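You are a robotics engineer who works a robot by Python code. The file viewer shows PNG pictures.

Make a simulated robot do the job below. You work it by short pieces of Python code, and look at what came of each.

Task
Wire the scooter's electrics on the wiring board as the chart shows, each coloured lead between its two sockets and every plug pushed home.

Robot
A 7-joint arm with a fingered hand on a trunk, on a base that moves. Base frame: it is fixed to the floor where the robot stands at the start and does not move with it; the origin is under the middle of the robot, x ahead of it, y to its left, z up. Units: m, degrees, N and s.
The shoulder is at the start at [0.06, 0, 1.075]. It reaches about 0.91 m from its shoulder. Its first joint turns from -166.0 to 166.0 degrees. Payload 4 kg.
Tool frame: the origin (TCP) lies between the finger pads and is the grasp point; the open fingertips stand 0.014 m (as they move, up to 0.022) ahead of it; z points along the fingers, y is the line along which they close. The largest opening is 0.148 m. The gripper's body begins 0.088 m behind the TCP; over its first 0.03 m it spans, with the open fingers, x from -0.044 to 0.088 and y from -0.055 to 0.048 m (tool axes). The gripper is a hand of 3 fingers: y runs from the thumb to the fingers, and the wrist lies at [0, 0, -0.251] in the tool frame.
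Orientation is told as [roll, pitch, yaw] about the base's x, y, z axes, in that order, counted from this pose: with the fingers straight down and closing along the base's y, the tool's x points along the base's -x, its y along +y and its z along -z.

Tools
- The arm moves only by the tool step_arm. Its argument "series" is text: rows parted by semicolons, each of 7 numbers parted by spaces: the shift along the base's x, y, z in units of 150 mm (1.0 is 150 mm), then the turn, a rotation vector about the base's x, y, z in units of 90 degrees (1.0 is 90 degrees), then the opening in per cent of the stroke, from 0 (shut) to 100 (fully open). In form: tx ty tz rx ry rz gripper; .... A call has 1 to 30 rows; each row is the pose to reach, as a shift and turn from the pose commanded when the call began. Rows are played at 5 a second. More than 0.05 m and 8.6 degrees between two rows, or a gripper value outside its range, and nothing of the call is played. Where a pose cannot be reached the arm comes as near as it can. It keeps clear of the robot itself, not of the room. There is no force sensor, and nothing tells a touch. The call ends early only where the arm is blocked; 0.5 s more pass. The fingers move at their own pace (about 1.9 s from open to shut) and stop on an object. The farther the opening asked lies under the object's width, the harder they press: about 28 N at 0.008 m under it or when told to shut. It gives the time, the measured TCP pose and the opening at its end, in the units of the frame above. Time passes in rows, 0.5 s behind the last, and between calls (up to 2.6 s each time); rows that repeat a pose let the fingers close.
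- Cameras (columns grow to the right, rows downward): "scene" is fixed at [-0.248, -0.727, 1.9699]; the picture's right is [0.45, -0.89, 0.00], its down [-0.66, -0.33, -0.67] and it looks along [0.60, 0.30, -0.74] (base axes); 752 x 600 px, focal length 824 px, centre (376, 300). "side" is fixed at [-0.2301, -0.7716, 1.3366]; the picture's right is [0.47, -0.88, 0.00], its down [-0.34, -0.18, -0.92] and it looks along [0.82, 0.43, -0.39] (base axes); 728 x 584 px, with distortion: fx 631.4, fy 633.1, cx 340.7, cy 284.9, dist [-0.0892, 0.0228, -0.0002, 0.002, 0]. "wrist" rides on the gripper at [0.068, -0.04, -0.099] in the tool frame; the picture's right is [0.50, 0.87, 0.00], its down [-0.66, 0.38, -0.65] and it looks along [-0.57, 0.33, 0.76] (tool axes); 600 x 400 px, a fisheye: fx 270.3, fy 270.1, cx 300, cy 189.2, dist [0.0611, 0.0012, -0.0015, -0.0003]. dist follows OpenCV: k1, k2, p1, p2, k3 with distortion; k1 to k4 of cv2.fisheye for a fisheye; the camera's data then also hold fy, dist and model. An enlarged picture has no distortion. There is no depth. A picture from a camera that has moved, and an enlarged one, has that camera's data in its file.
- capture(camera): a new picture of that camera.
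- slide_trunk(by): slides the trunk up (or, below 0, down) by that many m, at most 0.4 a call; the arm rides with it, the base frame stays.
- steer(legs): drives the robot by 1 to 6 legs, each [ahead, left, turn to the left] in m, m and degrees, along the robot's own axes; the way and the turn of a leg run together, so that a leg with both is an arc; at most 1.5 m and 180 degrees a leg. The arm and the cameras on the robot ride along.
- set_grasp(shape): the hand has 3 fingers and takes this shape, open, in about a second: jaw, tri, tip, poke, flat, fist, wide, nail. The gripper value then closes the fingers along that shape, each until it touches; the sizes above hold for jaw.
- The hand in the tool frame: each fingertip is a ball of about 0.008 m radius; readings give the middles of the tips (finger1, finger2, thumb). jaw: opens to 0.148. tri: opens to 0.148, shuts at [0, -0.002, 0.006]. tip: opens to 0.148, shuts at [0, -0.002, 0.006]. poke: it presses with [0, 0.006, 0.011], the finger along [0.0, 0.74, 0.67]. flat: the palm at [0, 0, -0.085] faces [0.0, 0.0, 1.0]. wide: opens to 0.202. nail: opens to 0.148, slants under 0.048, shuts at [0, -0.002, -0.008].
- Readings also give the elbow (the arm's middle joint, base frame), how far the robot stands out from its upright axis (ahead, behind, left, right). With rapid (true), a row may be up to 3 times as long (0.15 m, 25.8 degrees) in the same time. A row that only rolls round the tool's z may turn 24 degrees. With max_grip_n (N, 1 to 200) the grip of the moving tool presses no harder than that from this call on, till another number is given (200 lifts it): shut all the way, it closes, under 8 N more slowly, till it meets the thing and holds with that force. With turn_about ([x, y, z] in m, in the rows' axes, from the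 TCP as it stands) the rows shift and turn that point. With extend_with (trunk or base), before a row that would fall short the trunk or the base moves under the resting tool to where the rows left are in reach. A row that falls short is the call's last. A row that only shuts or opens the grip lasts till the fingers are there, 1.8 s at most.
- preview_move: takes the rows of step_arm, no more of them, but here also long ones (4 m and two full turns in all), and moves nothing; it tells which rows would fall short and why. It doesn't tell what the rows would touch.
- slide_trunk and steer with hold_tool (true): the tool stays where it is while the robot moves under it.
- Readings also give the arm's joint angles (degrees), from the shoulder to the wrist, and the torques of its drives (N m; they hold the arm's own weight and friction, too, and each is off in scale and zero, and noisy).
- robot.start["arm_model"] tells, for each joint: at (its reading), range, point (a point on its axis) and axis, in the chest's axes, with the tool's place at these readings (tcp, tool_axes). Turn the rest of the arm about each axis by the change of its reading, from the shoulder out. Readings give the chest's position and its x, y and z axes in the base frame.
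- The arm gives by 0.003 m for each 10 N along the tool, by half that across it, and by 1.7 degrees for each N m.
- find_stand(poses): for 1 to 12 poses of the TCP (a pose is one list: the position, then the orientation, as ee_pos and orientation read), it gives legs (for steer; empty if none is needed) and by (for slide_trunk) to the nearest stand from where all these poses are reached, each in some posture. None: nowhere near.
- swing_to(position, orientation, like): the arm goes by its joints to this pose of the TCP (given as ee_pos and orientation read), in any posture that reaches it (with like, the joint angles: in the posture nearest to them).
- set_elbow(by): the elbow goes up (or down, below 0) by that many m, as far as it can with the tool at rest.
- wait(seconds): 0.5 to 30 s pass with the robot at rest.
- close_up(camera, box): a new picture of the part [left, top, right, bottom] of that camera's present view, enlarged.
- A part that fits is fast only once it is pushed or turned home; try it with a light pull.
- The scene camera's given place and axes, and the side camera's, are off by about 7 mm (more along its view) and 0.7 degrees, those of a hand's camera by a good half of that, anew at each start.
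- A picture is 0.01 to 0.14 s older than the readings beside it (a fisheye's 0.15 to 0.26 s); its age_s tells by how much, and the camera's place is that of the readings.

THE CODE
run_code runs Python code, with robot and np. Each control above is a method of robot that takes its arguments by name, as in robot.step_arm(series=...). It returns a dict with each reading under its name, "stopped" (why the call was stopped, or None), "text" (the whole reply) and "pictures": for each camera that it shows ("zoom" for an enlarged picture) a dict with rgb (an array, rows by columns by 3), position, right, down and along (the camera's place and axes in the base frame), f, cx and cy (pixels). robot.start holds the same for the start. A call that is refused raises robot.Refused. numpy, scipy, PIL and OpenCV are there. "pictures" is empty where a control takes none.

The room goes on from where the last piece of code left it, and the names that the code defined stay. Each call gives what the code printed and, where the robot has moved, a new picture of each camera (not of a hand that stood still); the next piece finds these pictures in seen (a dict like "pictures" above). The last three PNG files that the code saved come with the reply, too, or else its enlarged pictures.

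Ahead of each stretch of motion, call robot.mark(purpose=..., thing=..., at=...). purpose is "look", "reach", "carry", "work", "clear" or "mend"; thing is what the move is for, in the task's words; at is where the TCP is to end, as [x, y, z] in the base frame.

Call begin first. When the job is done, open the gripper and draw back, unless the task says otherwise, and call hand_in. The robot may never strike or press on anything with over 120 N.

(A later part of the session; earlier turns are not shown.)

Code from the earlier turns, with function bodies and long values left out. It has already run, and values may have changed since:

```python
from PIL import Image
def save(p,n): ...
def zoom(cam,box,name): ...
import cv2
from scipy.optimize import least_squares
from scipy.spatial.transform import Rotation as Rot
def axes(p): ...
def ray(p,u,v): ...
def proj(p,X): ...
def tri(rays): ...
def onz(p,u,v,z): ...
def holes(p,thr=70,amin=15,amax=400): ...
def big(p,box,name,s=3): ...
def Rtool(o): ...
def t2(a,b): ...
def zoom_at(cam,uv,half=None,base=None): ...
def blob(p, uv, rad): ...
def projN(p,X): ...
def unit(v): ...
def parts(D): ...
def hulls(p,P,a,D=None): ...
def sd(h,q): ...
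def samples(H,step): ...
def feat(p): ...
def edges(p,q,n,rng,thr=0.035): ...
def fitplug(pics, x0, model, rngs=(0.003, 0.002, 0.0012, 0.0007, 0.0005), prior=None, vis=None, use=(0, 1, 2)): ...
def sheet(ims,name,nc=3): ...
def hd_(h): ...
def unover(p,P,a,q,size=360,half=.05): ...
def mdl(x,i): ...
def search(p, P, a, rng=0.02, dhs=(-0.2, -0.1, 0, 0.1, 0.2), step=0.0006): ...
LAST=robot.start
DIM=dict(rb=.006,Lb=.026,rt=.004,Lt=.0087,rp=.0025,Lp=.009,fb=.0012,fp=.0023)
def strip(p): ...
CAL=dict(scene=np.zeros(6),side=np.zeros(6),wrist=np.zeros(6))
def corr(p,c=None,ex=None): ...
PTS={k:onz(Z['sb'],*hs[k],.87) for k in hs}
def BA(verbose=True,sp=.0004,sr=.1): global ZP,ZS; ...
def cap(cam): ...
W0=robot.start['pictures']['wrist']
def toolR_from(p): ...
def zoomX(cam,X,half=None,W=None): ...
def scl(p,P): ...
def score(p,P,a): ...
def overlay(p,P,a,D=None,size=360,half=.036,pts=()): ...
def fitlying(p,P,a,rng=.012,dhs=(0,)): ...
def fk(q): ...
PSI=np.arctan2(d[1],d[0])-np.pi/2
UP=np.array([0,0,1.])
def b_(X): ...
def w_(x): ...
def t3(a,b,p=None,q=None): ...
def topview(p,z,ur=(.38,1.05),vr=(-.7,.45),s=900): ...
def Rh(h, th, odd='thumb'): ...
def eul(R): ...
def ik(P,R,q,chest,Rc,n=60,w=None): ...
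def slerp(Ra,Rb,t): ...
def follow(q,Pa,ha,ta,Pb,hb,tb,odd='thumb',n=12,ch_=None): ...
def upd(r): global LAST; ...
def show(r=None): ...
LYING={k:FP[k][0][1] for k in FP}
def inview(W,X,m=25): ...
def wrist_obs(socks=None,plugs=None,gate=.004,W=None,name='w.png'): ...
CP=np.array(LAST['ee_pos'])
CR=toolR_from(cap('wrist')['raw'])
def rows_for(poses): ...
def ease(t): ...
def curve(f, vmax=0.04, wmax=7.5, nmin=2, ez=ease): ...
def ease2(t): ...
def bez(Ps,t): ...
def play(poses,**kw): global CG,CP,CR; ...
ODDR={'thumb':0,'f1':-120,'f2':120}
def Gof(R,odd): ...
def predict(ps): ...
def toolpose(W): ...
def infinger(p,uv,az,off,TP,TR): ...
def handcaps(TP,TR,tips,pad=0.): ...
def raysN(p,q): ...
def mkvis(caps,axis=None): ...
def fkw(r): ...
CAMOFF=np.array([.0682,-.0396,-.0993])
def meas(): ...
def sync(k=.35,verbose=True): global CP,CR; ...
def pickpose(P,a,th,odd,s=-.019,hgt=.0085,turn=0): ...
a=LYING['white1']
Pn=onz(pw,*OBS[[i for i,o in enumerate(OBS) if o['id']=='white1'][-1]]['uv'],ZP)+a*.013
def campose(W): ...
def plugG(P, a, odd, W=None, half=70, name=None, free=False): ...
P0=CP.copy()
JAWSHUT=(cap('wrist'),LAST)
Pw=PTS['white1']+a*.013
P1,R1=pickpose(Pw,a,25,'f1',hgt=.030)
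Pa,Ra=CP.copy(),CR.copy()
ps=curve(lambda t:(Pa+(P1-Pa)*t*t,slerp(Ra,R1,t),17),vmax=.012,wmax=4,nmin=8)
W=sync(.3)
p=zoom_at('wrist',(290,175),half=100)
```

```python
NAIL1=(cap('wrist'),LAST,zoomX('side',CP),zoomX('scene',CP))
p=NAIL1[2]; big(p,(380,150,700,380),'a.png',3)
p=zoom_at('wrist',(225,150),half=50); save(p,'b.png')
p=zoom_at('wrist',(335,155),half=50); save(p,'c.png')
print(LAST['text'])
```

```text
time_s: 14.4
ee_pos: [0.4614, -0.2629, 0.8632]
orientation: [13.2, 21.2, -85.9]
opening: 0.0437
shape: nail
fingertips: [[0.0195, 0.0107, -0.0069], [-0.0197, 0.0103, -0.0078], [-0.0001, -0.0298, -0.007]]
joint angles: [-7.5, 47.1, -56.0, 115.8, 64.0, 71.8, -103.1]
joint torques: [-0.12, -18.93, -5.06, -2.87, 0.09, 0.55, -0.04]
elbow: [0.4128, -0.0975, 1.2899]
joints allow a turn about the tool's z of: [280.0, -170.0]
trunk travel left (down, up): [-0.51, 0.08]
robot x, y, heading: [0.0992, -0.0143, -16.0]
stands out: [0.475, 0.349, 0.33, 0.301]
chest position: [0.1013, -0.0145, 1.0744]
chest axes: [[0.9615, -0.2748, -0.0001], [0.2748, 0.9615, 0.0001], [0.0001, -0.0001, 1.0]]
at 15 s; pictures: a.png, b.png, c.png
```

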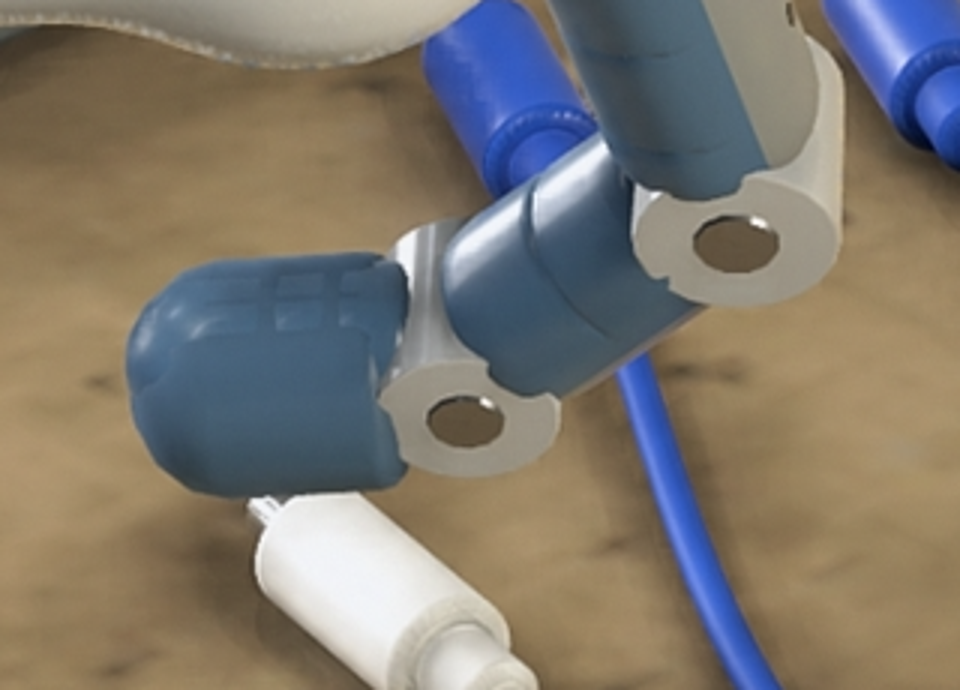

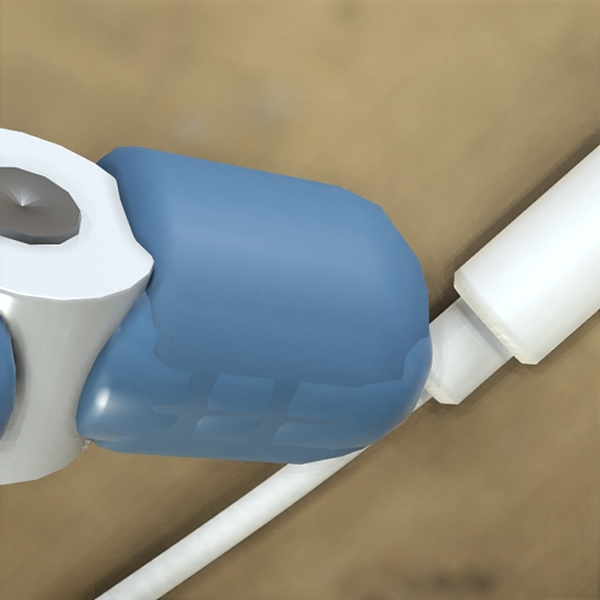

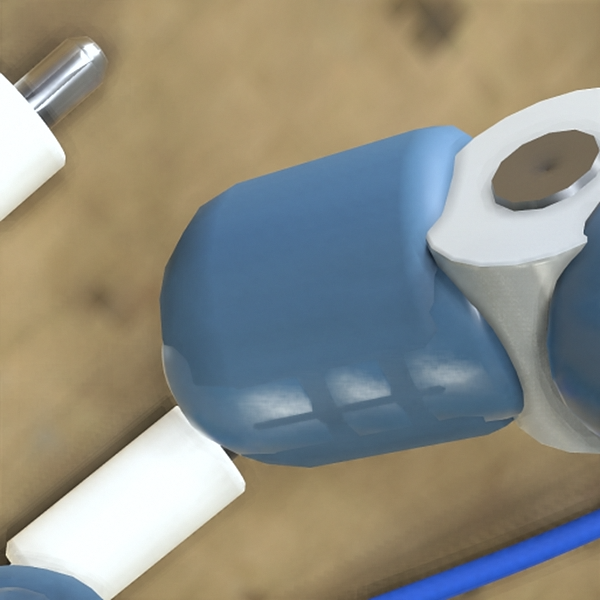

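```python
def locate(k,P=None,a=None,cams=('scene','side'),rng=.006,dhs=(-.15,-.07,0,.07,.15),name='l.png',free=False):
    # lying plug from the fixed cameras
    a=LYING[k] if a is None else a; P=PTS[k]+a*.013 if P is None else P
    pics=[zoomX(c,P-a*.013) for c in cams]; vis=mkvis(handcaps(CP,CR,LAST['fingertips'],.002))
    P,a=search(pics[0],P,a,rng,dhs=dhs); z=P[2]
    if free: mdl=lambda x,i:(x[:3],hd_(x[3])*np.cos(x[4])+UP*np.sin(x[4]),DIM); x0=np.r_[P,np.arctan2(a[1],a[0]),np.arcsin(a[2])]
    else: mdl=lambda x,i:(np.r_[x[:2],z],hd_(x[2]),DIM); x0=[P[0],P[1],np.arctan2(a[1],a[0])]
    x,m,n,E=fitplug(pics,x0,mdl,rngs=(.002,.001,.0006,.0005),vis=vis); P,a,_=mdl(x,0)
    print(k,'front(b)',b_(P),'hd',round(np.degrees(np.arctan2(a[1],a[0])-PSI),1),'pitch',round(np.degrees(np.arcsin(a[2])),1),round(m,2),n)
    if name: sheet([overlay(p,P,a,size=400) for p in pics],name,len(pics))
    return P,a
W=cap('wrist'); a=hd_(np.radians(81)+PSI); Pw=PTS['white1']+LYING['white1']*.013+w_([-.003,.0045,0])
Pw,a,_,_=plugG(Pw,a,'f1',W,name='a.png'); print(b_(Pw),np.degrees(np.arctan2(a[1],a[0])-PSI))
LYING.pop('white1'); LYING.pop('white2')
P1,R1=pickpose(Pw,a,45,'f1',hgt=.052)
Pa,Ra=CP.copy(),CR.copy()
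play(curve(lambda t:(Pa+(P1-Pa)*t,slerp(Ra,R1,t),17+50*t),vmax=.012,wmax=6)); show()
r=upd(robot.set_grasp(shape='jaw')); CG=100
P2,R2=pickpose(Pw,a,45,'f1',hgt=.018)
Pa=CP.copy()
play([(Pa,CR,60),(Pa,CR,15)]+curve(lambda t:(Pa+(P2-Pa)*t,R2,15),vmax=.012)); show(); W=sync(.3)
Pn,a,TP,TR=plugG(Pw,a,'f1',W,free=True,name='b.png')
```

```text
G [-4.7478 -3.9011 37.5283] [-0.0541 -0.906   0.4198] z 0.1 0.07 166
[ 0.5144 -0.1059  0.8305] 80.58756148314862
t 16.2 tcp(b) [ 0.5139 -0.1235  0.8867] ori [26.5, 37.7, -76.4] open 0.0634 q [7.9, 50.8, -48.2, 107.3, 62.8, 90.9, -108.9] elbow [ 0.4331 -0.0518  1.2668] chest [0.1004 0.014  1.0732]
tips [ 40.9  22.9   4.7 -41.7  24.    5.8   0.1 -47.4   5.2] tau [0.19, -20.64, -4.24, -2.81, 0.21, 0.8, -0.05]
t 21.2 tcp(b) [ 0.5135 -0.1226  0.8506] ori [26.5, 37.8, -76.4] open 0.0218 q [9.7, 54.7, -45.1, 107.0, 65.2, 88.3, -111.3] elbow [ 0.4402 -0.0622  1.2468] chest [0.1006 0.0138 1.0732]
tips [ 15.7   8.3   6.1 -15.7   9.4   6.4  -0.1 -18.8   6.2] tau [0.27, -22.06, -4.84, -2.52, 0.06, 0.78, -0.05]
err mm [ 1.8 -0.1 -1.1] deg [-0.05  0.08 -0.21]
G [ 0.1787  5.1932 26.0554] [-0.0025 -0.7085  0.7056] z -0.8 0.05 80
at 21 s; pictures: scene, wrist, side, a.png, b.png
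```

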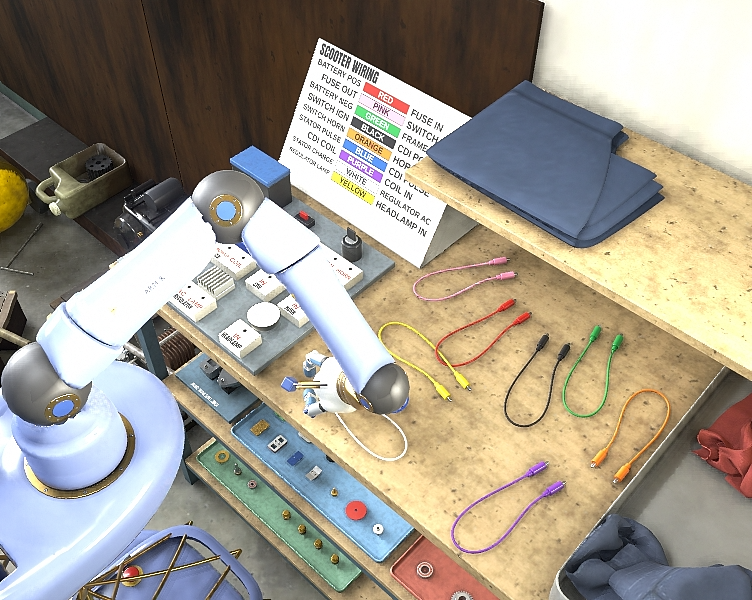

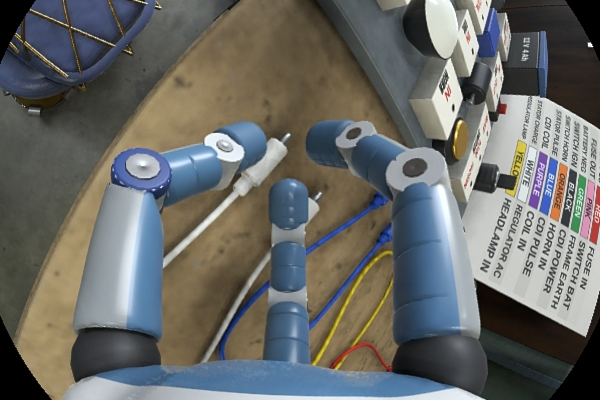

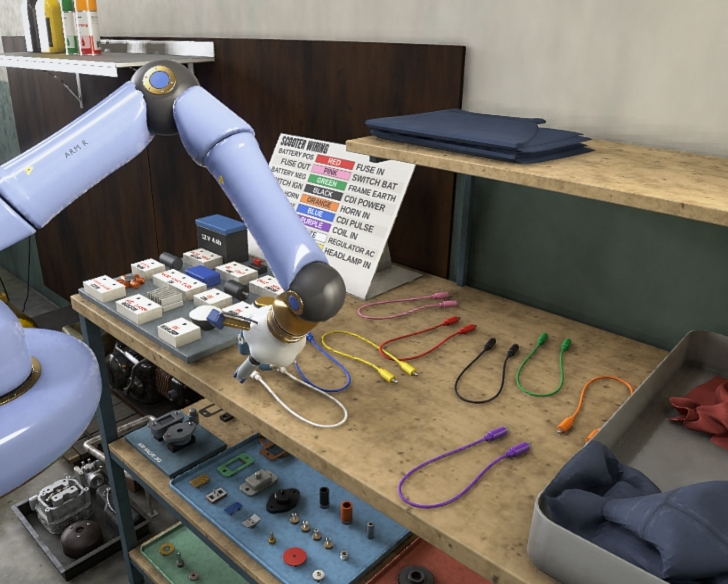

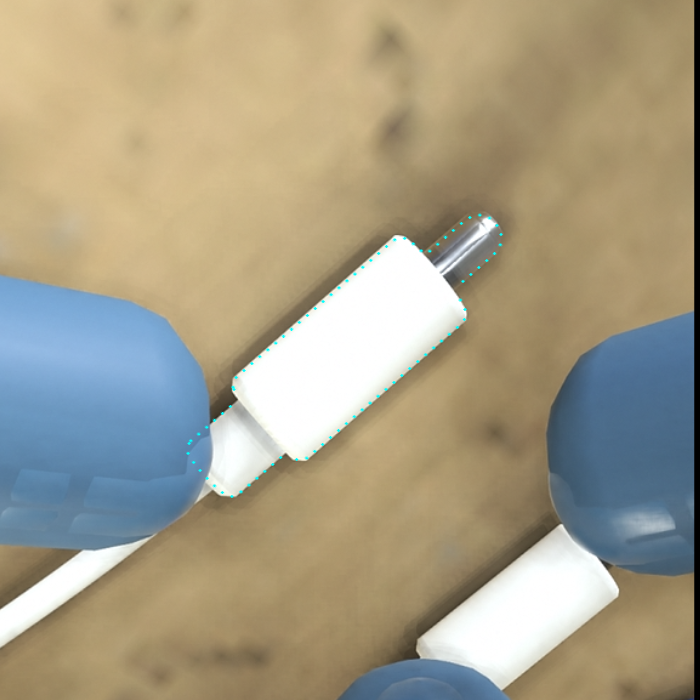

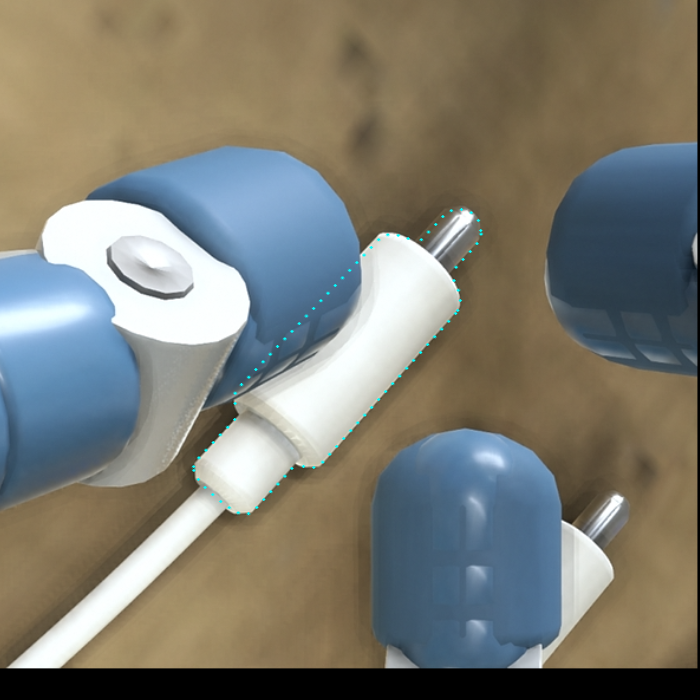

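```python
CONF=[(corr(W0),robot.start,[(81.5,160),(104,98),(487,159),(467,94)]),(JAWSHUT[0],JAWSHUT[1],[(166,175),(244,154),(378,180),(324,146)]),(NAIL1[0],NAIL1[1],[(86,160),(176,133),(460,159),(377,132)]),(W,LAST,[(141,164),(224,146),(416,168),(352,134)])]
ims=[]
for p,r,pts in CONF:
    for q in pts:
        k=8; M=np.array([[k,0,-(q[0]-16)*k+.5*k-.5],[0,k,-(q[1]-16)*k+.5*k-.5]],float); im=cv2.warpAffine(p['rgb'],M,(256,256),flags=cv2.INTER_CUBIC)
        cv2.drawMarker(im,(128,128),(255,0,0),cv2.MARKER_CROSS,12,1); ims.append(im)
sheet(ims,'a.png',4)
```

```text
at 21 s; pictures: a.png
```

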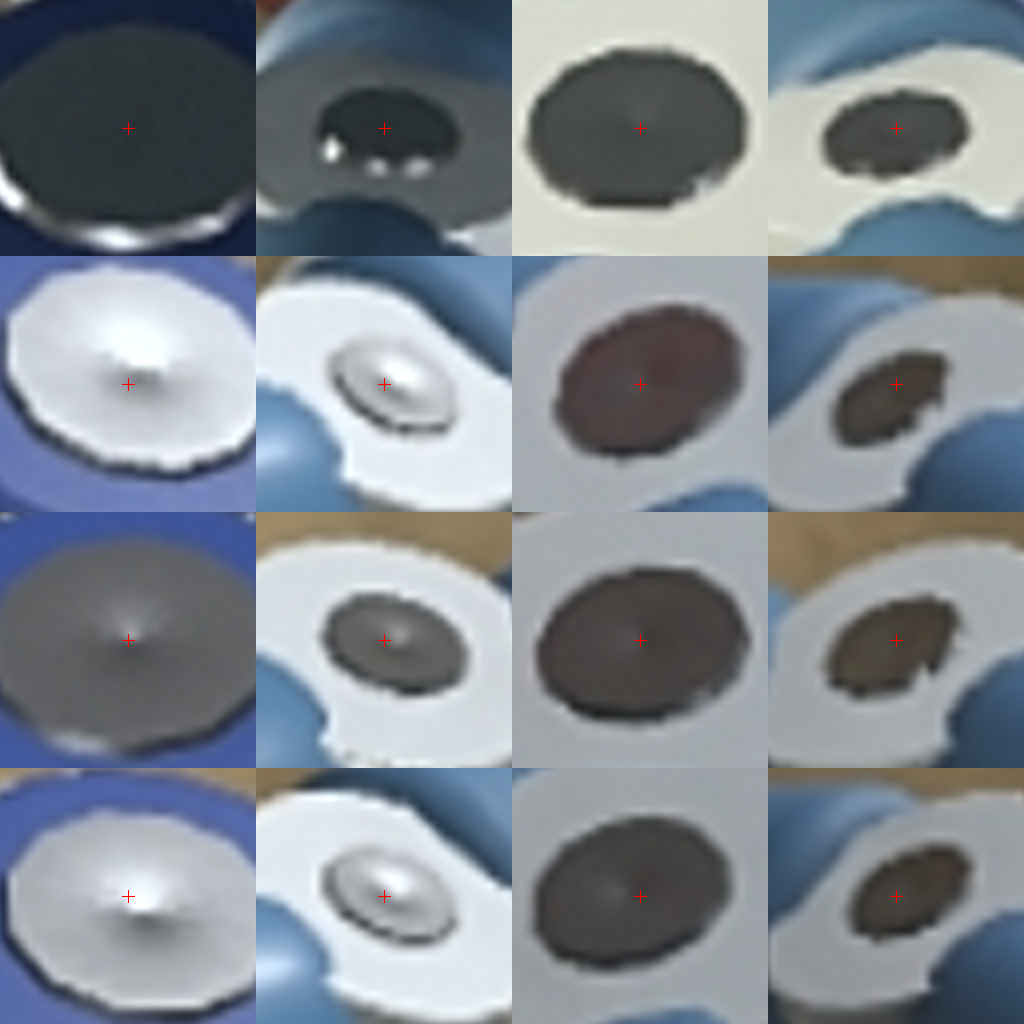

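```python
off=np.array([[(135,125),(132,127),(122,125),(127,131)],[(138,112),(138,126),(136,122),(120,139)],[(130,128),(140,129),(128,128),(122,133)],[(137,139),(135,123),(118,121),(140,121)]])
DP=np.array([c[2] for c in CONF],float)+(off-128)/8
W0['Rt']=toolR_from(W0)
def disc(i,j,d,w):
    p=CONF[i][0]; raw=p.get('raw',p); Rt=toolR_from(raw); q=dict(p); q['Rt']=Rt; q=corr(q,np.r_[d,CAL['wrist'][3:]])
    o,dr=ray(q,*DP[i,j]); o=CAMOFF+d; dr=Rt.T@dr; az=-90 if j<2 else 30; er=hd_(np.radians(az)); et=hd_(np.radians(az+90)); s=w if j<2 else -w
    X=o+dr*(s-o@et)/(dr@et); return np.array([X@er,X[2]])
def tiprz(i,f):
    t=np.array(CONF[i][1]['fingertips'][[2,0][f]]); return np.array([t@hd_(np.radians([-90,30][f])),t[2]])
def resd(x,pr=False):
    d=x[:3]; r=[]
    for f in (0,1):
        wp,wd,L2,L3,L1,r0,z0=x[3+7*f:10+7*f]
        for i in range(4):
            A=disc(i,2*f,d,wp);B=disc(i,2*f+1,d,wd);T=tiprz(i,f)
            r+=[(np.linalg.norm(A-B)-L2)/.0003,(np.linalg.norm(T-B)-L3)/.0007,(np.linalg.norm(A-[r0,z0])-L1)/.0003]
            if pr: print(f,i,A*1000,B*1000,T*1000,'slant',round(np.degrees(np.arctan2(B[0]-T[0],T[1]-B[1]))),np.round(r[-3:],1))
        r+=[(wp-.012)/.001,(wd-.0105)/.001,(r0-.04)/.005,(z0+.095)/.006]
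    r+=list((x[3:10]-x[10:17])/np.array([.001,.0006,.002,.002,.004,.002,.004])); r+=list((d-CAL['wrist'][:3])/np.array([.002,.0012,.006]))
    return np.array(r)
s=least_squares(resd,np.r_[CAL['wrist'][:3],[.012,.0105,.034,.026,.052,.04,-.095]*2],x_scale=.001)
print(s.x*1000,np.sqrt(np.diag(np.linalg.inv(s.jac.T@s.jac)))[:3]*1000,s.cost); resd(s.x,True)
```

```text
[  2.101    5.8109  -1.4591  11.7414  10.2253  35.1726  23.8012  51.6946  39.277  -92.6807  11.7694  10.4019  35.2188  24.9741  51.479   39.8679
 -93.5731] [1.2353 0.6751 3.0796] 6.0433776785193345
0 0 [ 68.0364 -49.679 ] [ 80.9804 -16.9279] [82.7  6.2] slant -4 [ 0.1 -0.9  0.1]
0 1 [ 44.5715 -41.3304] [ 22.7932 -13.7463] [8.2 6.8] slant 35 [-0.1  2.  -0.2]
0 2 [ 67.0205 -49.2203] [ 49.1301 -19.0363] [29.8 -7. ] slant 58 [-0.3 -1.5 -0.4]
0 3 [ 52.2931 -42.4767] [ 31.339  -14.1429] [18.8  6.2] slant 32 [0.2 0.1 0.6]
1 0 [ 68.8381 -51.1119] [ 80.908 -18.117] [81.8146  6.7   ] slant -2 [-0.3 -0.2 -0.3]
1 1 [ 40.2945 -42.1414] [ 24.1029 -10.7841] [7.0497 6.6   ] slant 44 [ 0.2 -0.9 -0.2]
1 2 [ 62.9068 -47.3908] [ 45.1571 -17.0538] [22.2375 -6.9   ] slant 66 [-0.2  0.1  0.4]
1 3 [ 50.9433 -43.3101] [ 37.2484 -10.7706] [17.7466  6.1   ] slant 49 [ 0.3  1.2 -0. ]
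at 21 s; pictures: none, as the robot has not moved
```

```python
def tograsp(Pn,TP,TR,odd,x=-.0025,h=.0073,l=.015):
    G=Gof(TR,odd); g=G.T@(Pn-TP); want=np.array([x,(h-l)*.7071,(h+l)*.7071]); return G@(g-want)
d=tograsp(Pn,TP,TR,'f1'); print(b_(d)*1000)
P0=CP+d; Pa=CP.copy()
play([(Pa+d*[1,1,.45],CR,15),(Pa+d*[1,1,.85],CR,15),(P0,CR,15),(P0,CR,15),(P0,CR,4),(P0,CR,4)]); show(); W=sync(0)
plugG(Pn,a,'f1',W,free=False,name='a.png')
```

```text
[  2.575   -0.718  -14.7991]
t 23.0 tcp(b) [ 0.5153 -0.1227  0.8378] ori [26.5, 37.8, -76.4] open 0.0117 q [9.9, 57.0, -44.9, 106.1, 66.8, 88.2, -112.2] elbow [ 0.4487 -0.0647  1.2383] chest [0.1004 0.0138 1.0736]
tips [  2.8   2.5   1.4  -7.7   8.1   4.2   0.2 -10.    3.6] tau [0.44, -20.09, -4.61, -2.31, -0.15, 0.11, -0.02]
err mm [0.3 0.2 1.7] deg [ 0.04  0.03 -0.13]
G [-1.3383 -4.4337 18.9554] [-0.1016 -0.7029  0.7041] z -0.8 0.0 83
at 23 s; pictures: scene, wrist, side, a.png
```

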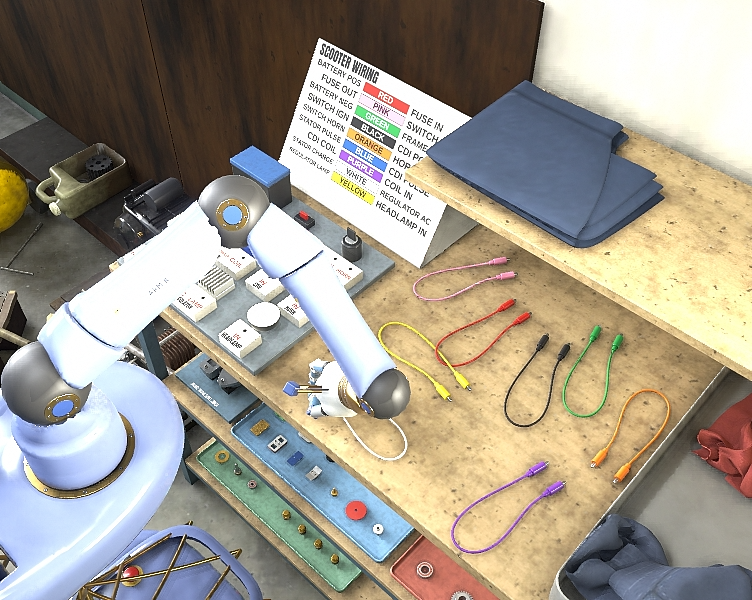

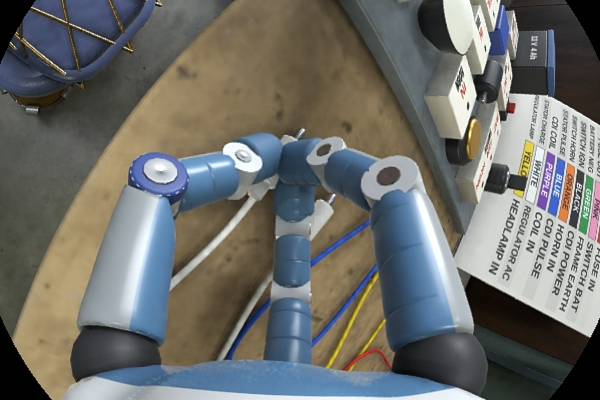

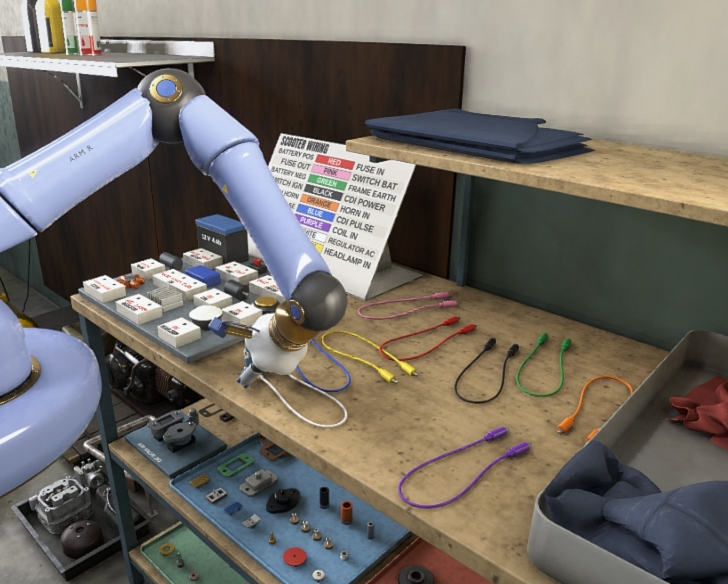

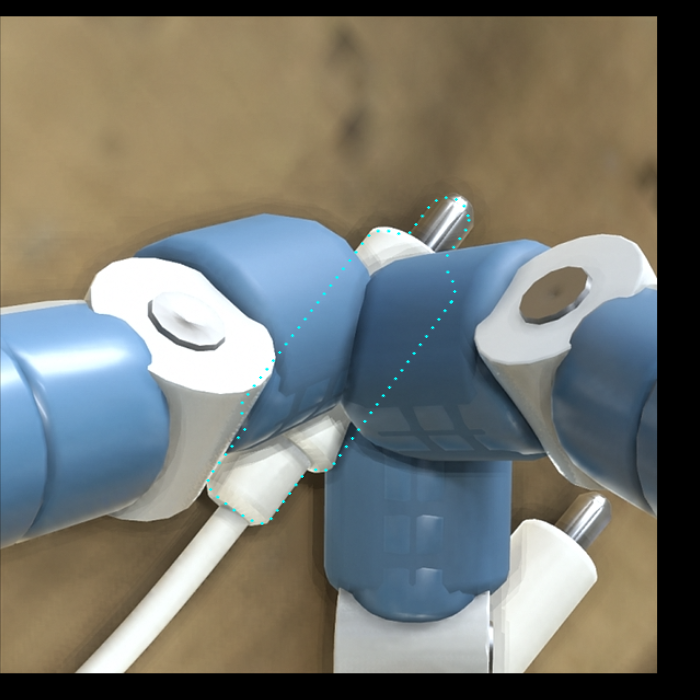

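```python
def drawtips(p,TP,TR,tips,r=.008,k=1):
    im=cv2.resize(p['rgb'],None,fx=k,fy=k,interpolation=cv2.INTER_CUBIC)
    for t in tips:
        X=TP+TR@np.array(t); q=projN(p,X)[0]*k; cv2.circle(im,tuple(np.round(q).astype(int)),int(r*scl(p,X)*k),(255,255,0),1)
    return im
W=cap('wrist'); TP,TR=campose(W)
p=zoomX('wrist',TP,half=60,W=W); Image.fromarray(drawtips(p,TP,TR,LAST['fingertips'],k=1.5)).save('a.png')
p=zoomX('side',TP); Image.fromarray(drawtips(p,TP,TR,LAST['fingertips'],k=1.5)).save('b.png')
w,r,ps,pc=NAIL1; TPn=(campose(w)[0]+np.array(r['ee_pos']))/2; TRn=w['Rt']
Image.fromarray(drawtips(corr(ps),TPn,TRn,r['fingertips'],k=1.5)).save('c.png')
X,e=tri([ray(corr(ps),298,374),ray(corr(w),*DP[2,1])]); print(TRn.T@(X-campose(w)[0])*1000,e)
X,e=tri([ray(corr(ps),283,340),ray(corr(w),*DP[2,0])]); print(TRn.T@(X-campose(w)[0])*1000,e)
```

```text
[ -2.6959 -46.4634 -10.4507] [0.005860890213843812, 0.005860890213843798]
[ -3.7048 -65.9288 -44.0921] [0.00802788042975359, 0.008027880429753597]
at 23 s; pictures: a.png, b.png, c.png
```

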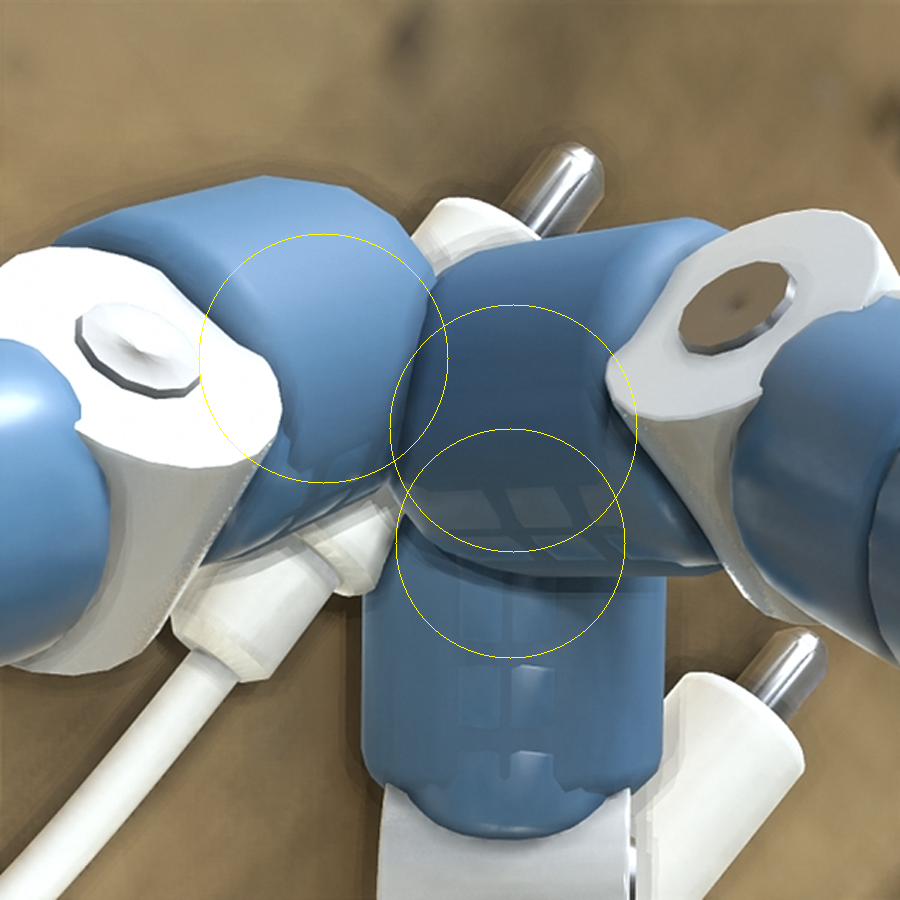

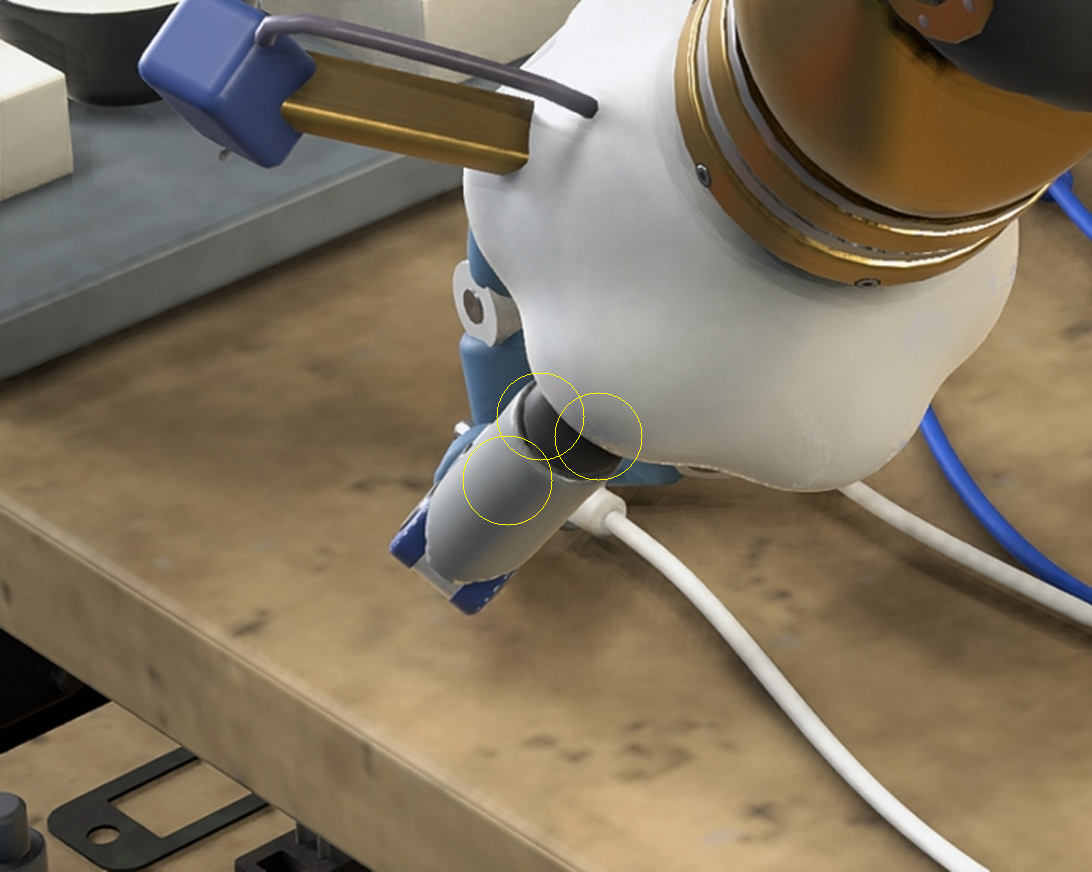

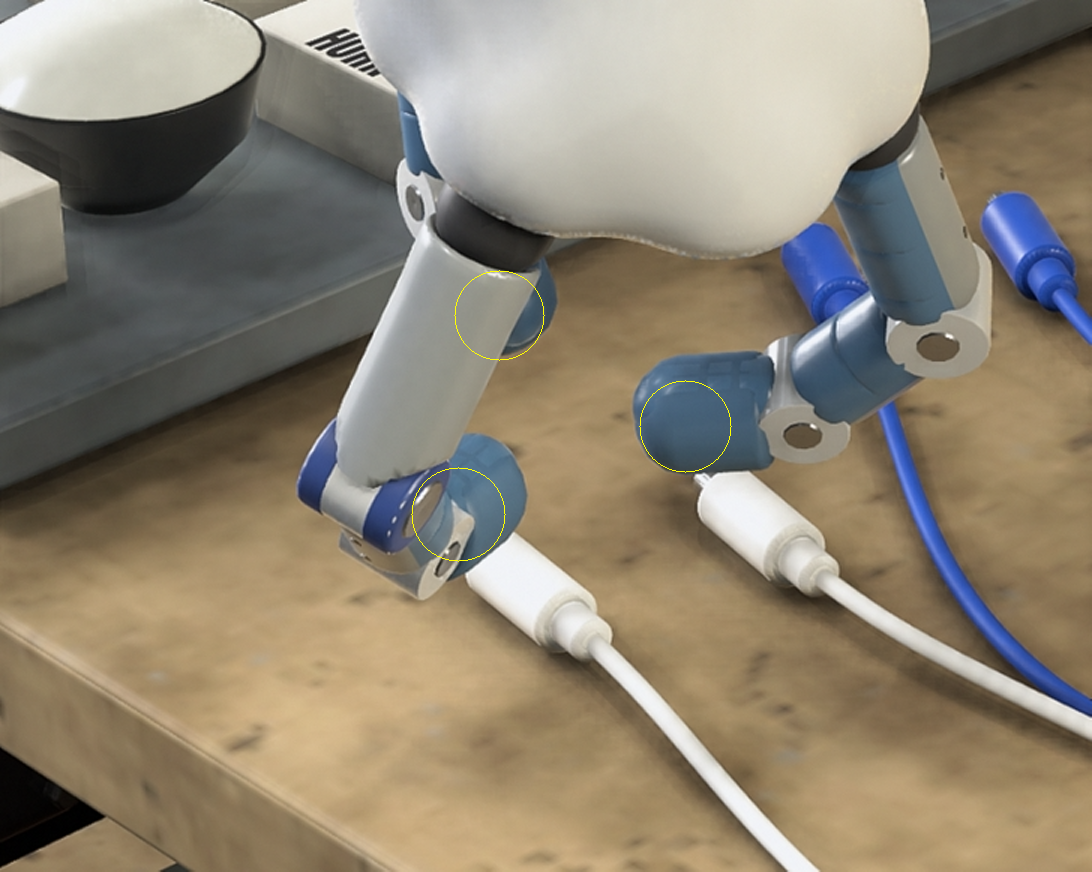

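```python
play([(CP,CR,14.5),(CP,CR,14.5)],max_grip_n=5); show(); W=sync(0)
Pn,a2,TP,TR=plugG(Pn,a,'f1',W,free=True,name='a.png')
p=zoomX('side',TP); Image.fromarray(drawtips(p,TP,TR,LAST['fingertips'],k=1.5)).save('b.png')
```

```text
t 24.5 tcp(b) [ 0.5156 -0.1227  0.8383] ori [26.5, 37.8, -76.4] open 0.0219 q [9.9, 57.0, -44.9, 106.0, 66.8, 88.3, -112.1] elbow [ 0.447  -0.0615  1.2381] chest [0.1003 0.0139 1.0737]
tips [ 15.9   8.9   6.1 -15.9   9.6   6.3   0.3 -16.9   4.9] tau [0.37, -18.59, -4.55, -2.01, -0.41, -0.39, -0.04]
err mm [0.7 0.3 2.2] deg [ 0.06  0.03 -0.13]
G [-2.9807 -5.3043 16.5573] [-0.0762 -0.7041  0.7061] z 2.0 0.06 82
at 24 s; pictures: scene, wrist, side, a.png, b.png
```

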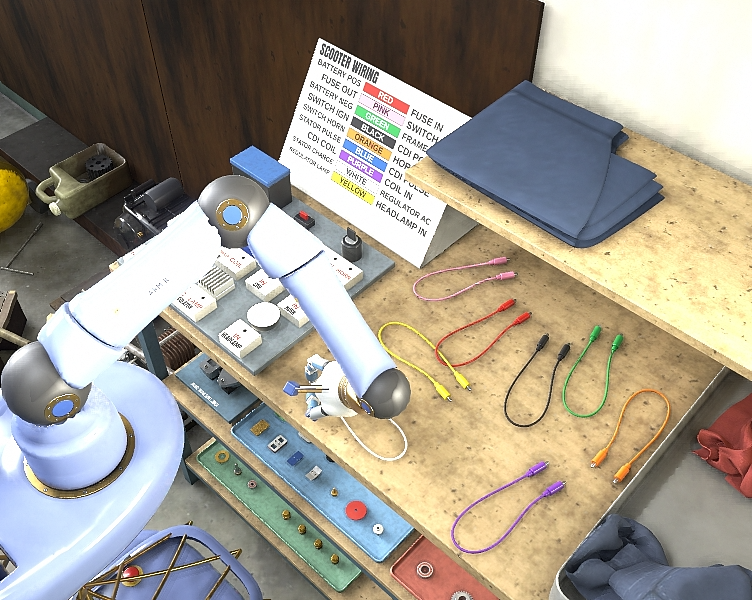

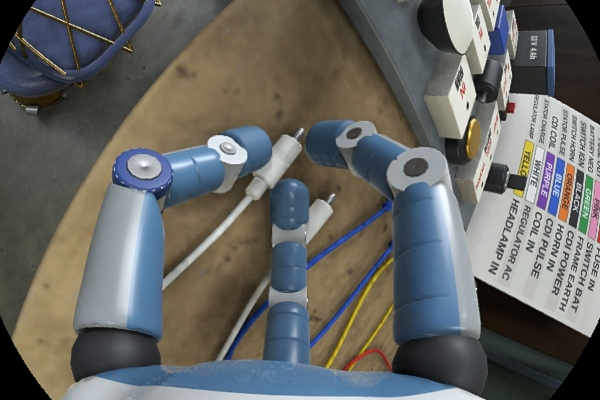

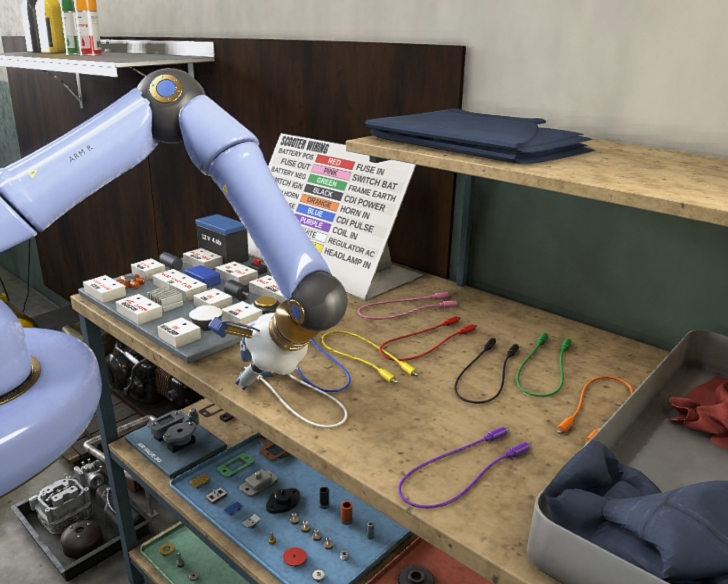

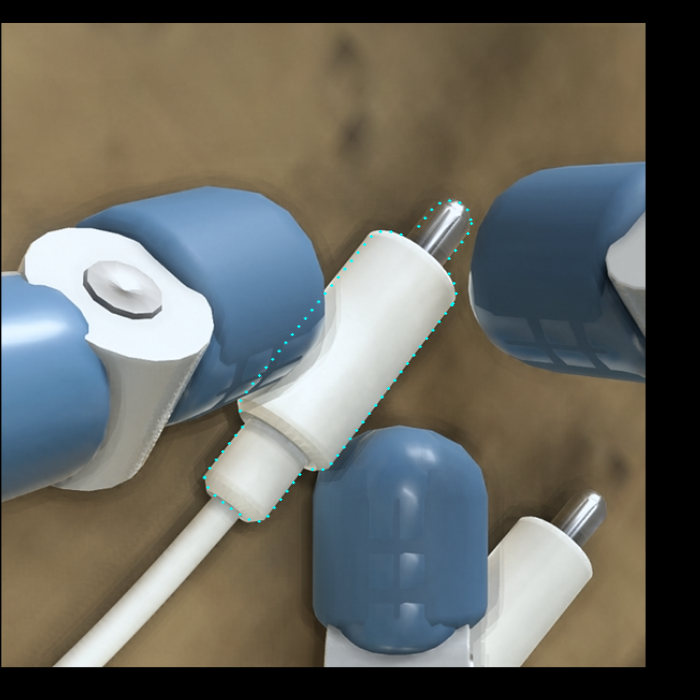

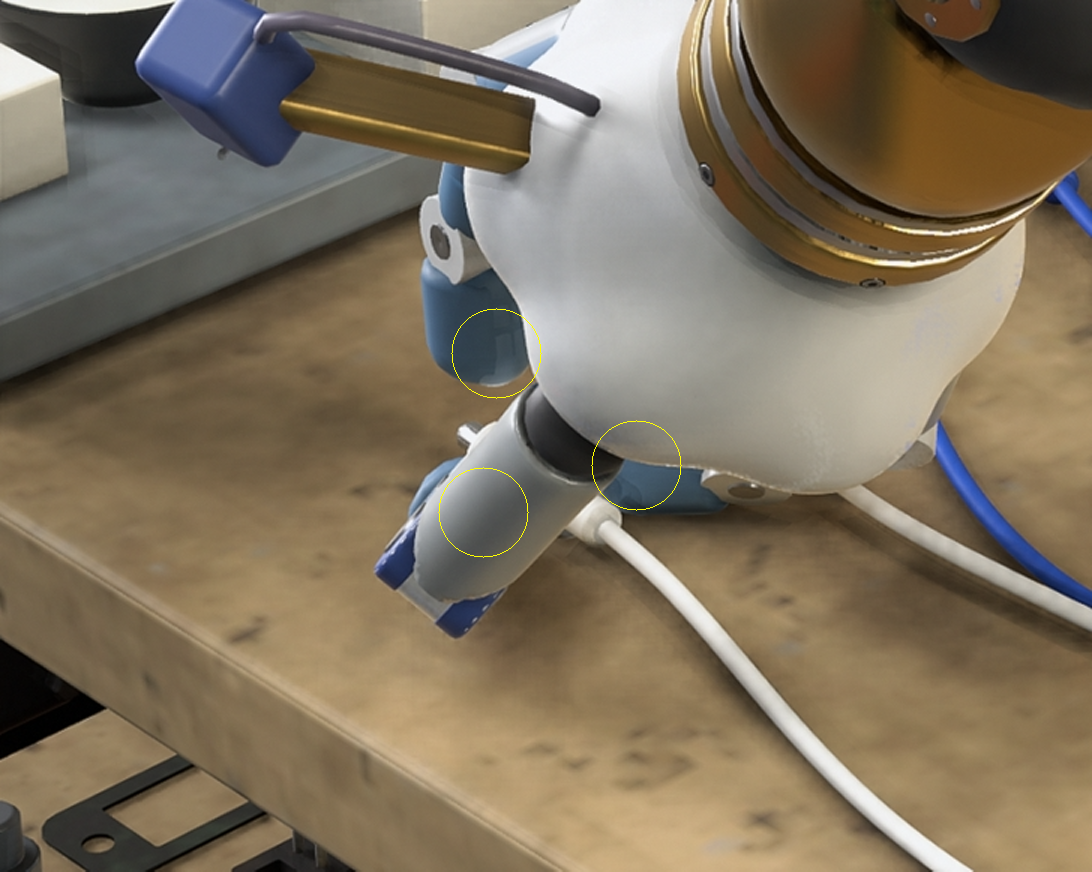

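```python
def tipsG(odd):
    Gm=Rot.from_euler('z',ODDR[odd],degrees=True).as_matrix(); return np.round((np.array(LAST['fingertips'])@Gm.T)*1000,1).tolist()
play([(CP,CR,5),(CP,CR,5)],max_grip_n=5); show(); W=sync(0); print(tipsG('f1'))
Pn2,a3,TP,TR=plugG(Pn,a2,'f1',W,free=True,name='a.png')
```

```text
t 25.4 tcp(b) [ 0.5148 -0.1233  0.8381] ori [26.4, 37.7, -76.3] open 0.0143 q [9.9, 57.1, -44.8, 106.1, 66.7, 88.2, -112.2] elbow [ 0.4495 -0.0621  1.2358] chest [0.1004 0.0138 1.0736]
tips [  8.2   5.5   2.6 -10.8   7.8   5.    0.1 -12.4   5.3] tau [0.06, -20.62, -4.11, -2.39, 0.32, 0.44, -0.06]
err mm [0.  0.2 1.7] deg [-0.05  0.13 -0.09]
[[0.7, -9.9, 2.6], [12.2, 5.5, 5.0], [-10.8, 6.1, 5.3]]
G [-1.515  -6.0549 19.2081] [-0.056  -0.7064  0.7057] z -0.3 0.03 31
at 25 s; pictures: scene, wrist, side, a.png
```

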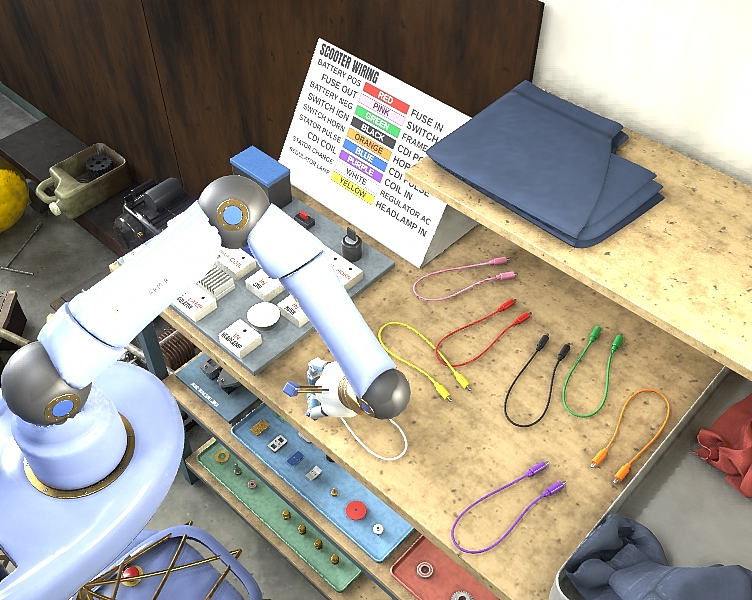

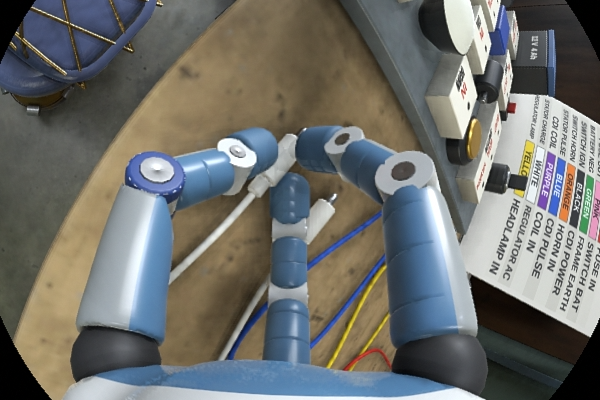

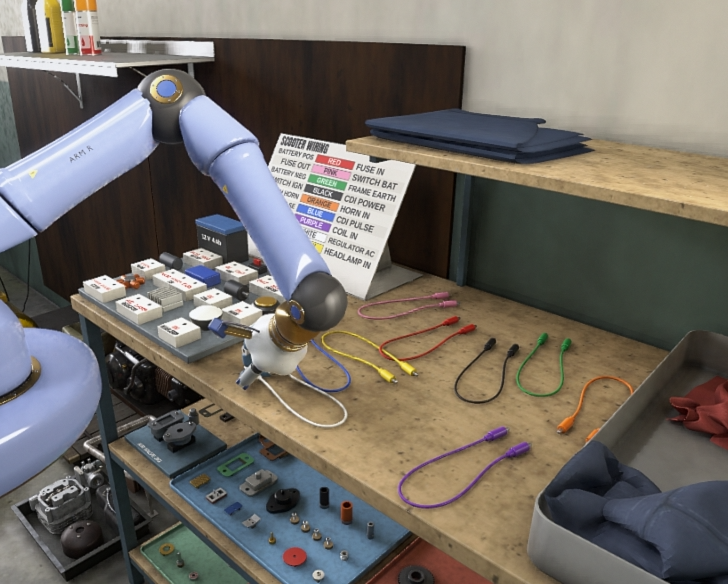

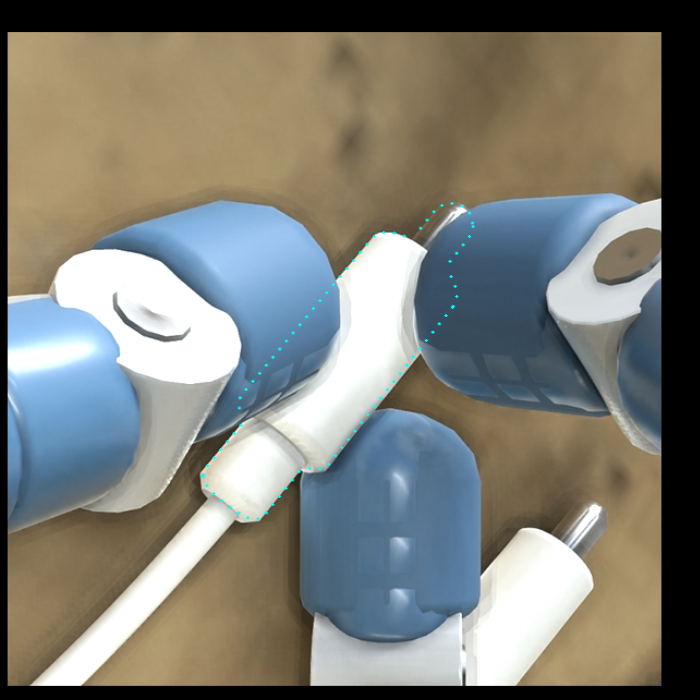

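```python
robot.mark(purpose='carry',thing='white lead plug',at=[float(x) for x in PTS['AC']+UP*.03])
P0=CP.copy()
play([(P0+UP*z,CR,5) for z in (.004,.010,.018)]); show(); W=sync(0.2); print(tipsG('f1'))
p=zoom_at('wrist',(280,160),half=70); save(p,'a.png')
save(zoomX('side',CP),'b.png')
```

```text
t 26.4 tcp(b) [ 0.5157 -0.1233  0.8545] ori [26.4, 37.7, -76.5] open 0.0126 q [9.3, 54.7, -45.7, 106.6, 65.3, 88.8, -110.8] elbow [ 0.4408 -0.0594  1.249 ] chest [0.1004 0.0138 1.0736]
tips [  7.2   4.1   3.  -12.    6.6   5.9   0.1 -12.4   5.3] tau [-0.12, -21.48, -4.48, -2.93, 0.09, 0.94, 0.0]
err mm [ 1.  -0.3 -0.1] deg [-0.05  0.04 -0.21]
[[-0.0, -8.3, 3.0], [11.7, 7.1, 5.9], [-10.8, 6.1, 5.3]]
at 26 s; pictures: scene, wrist, side, a.png, b.png
```

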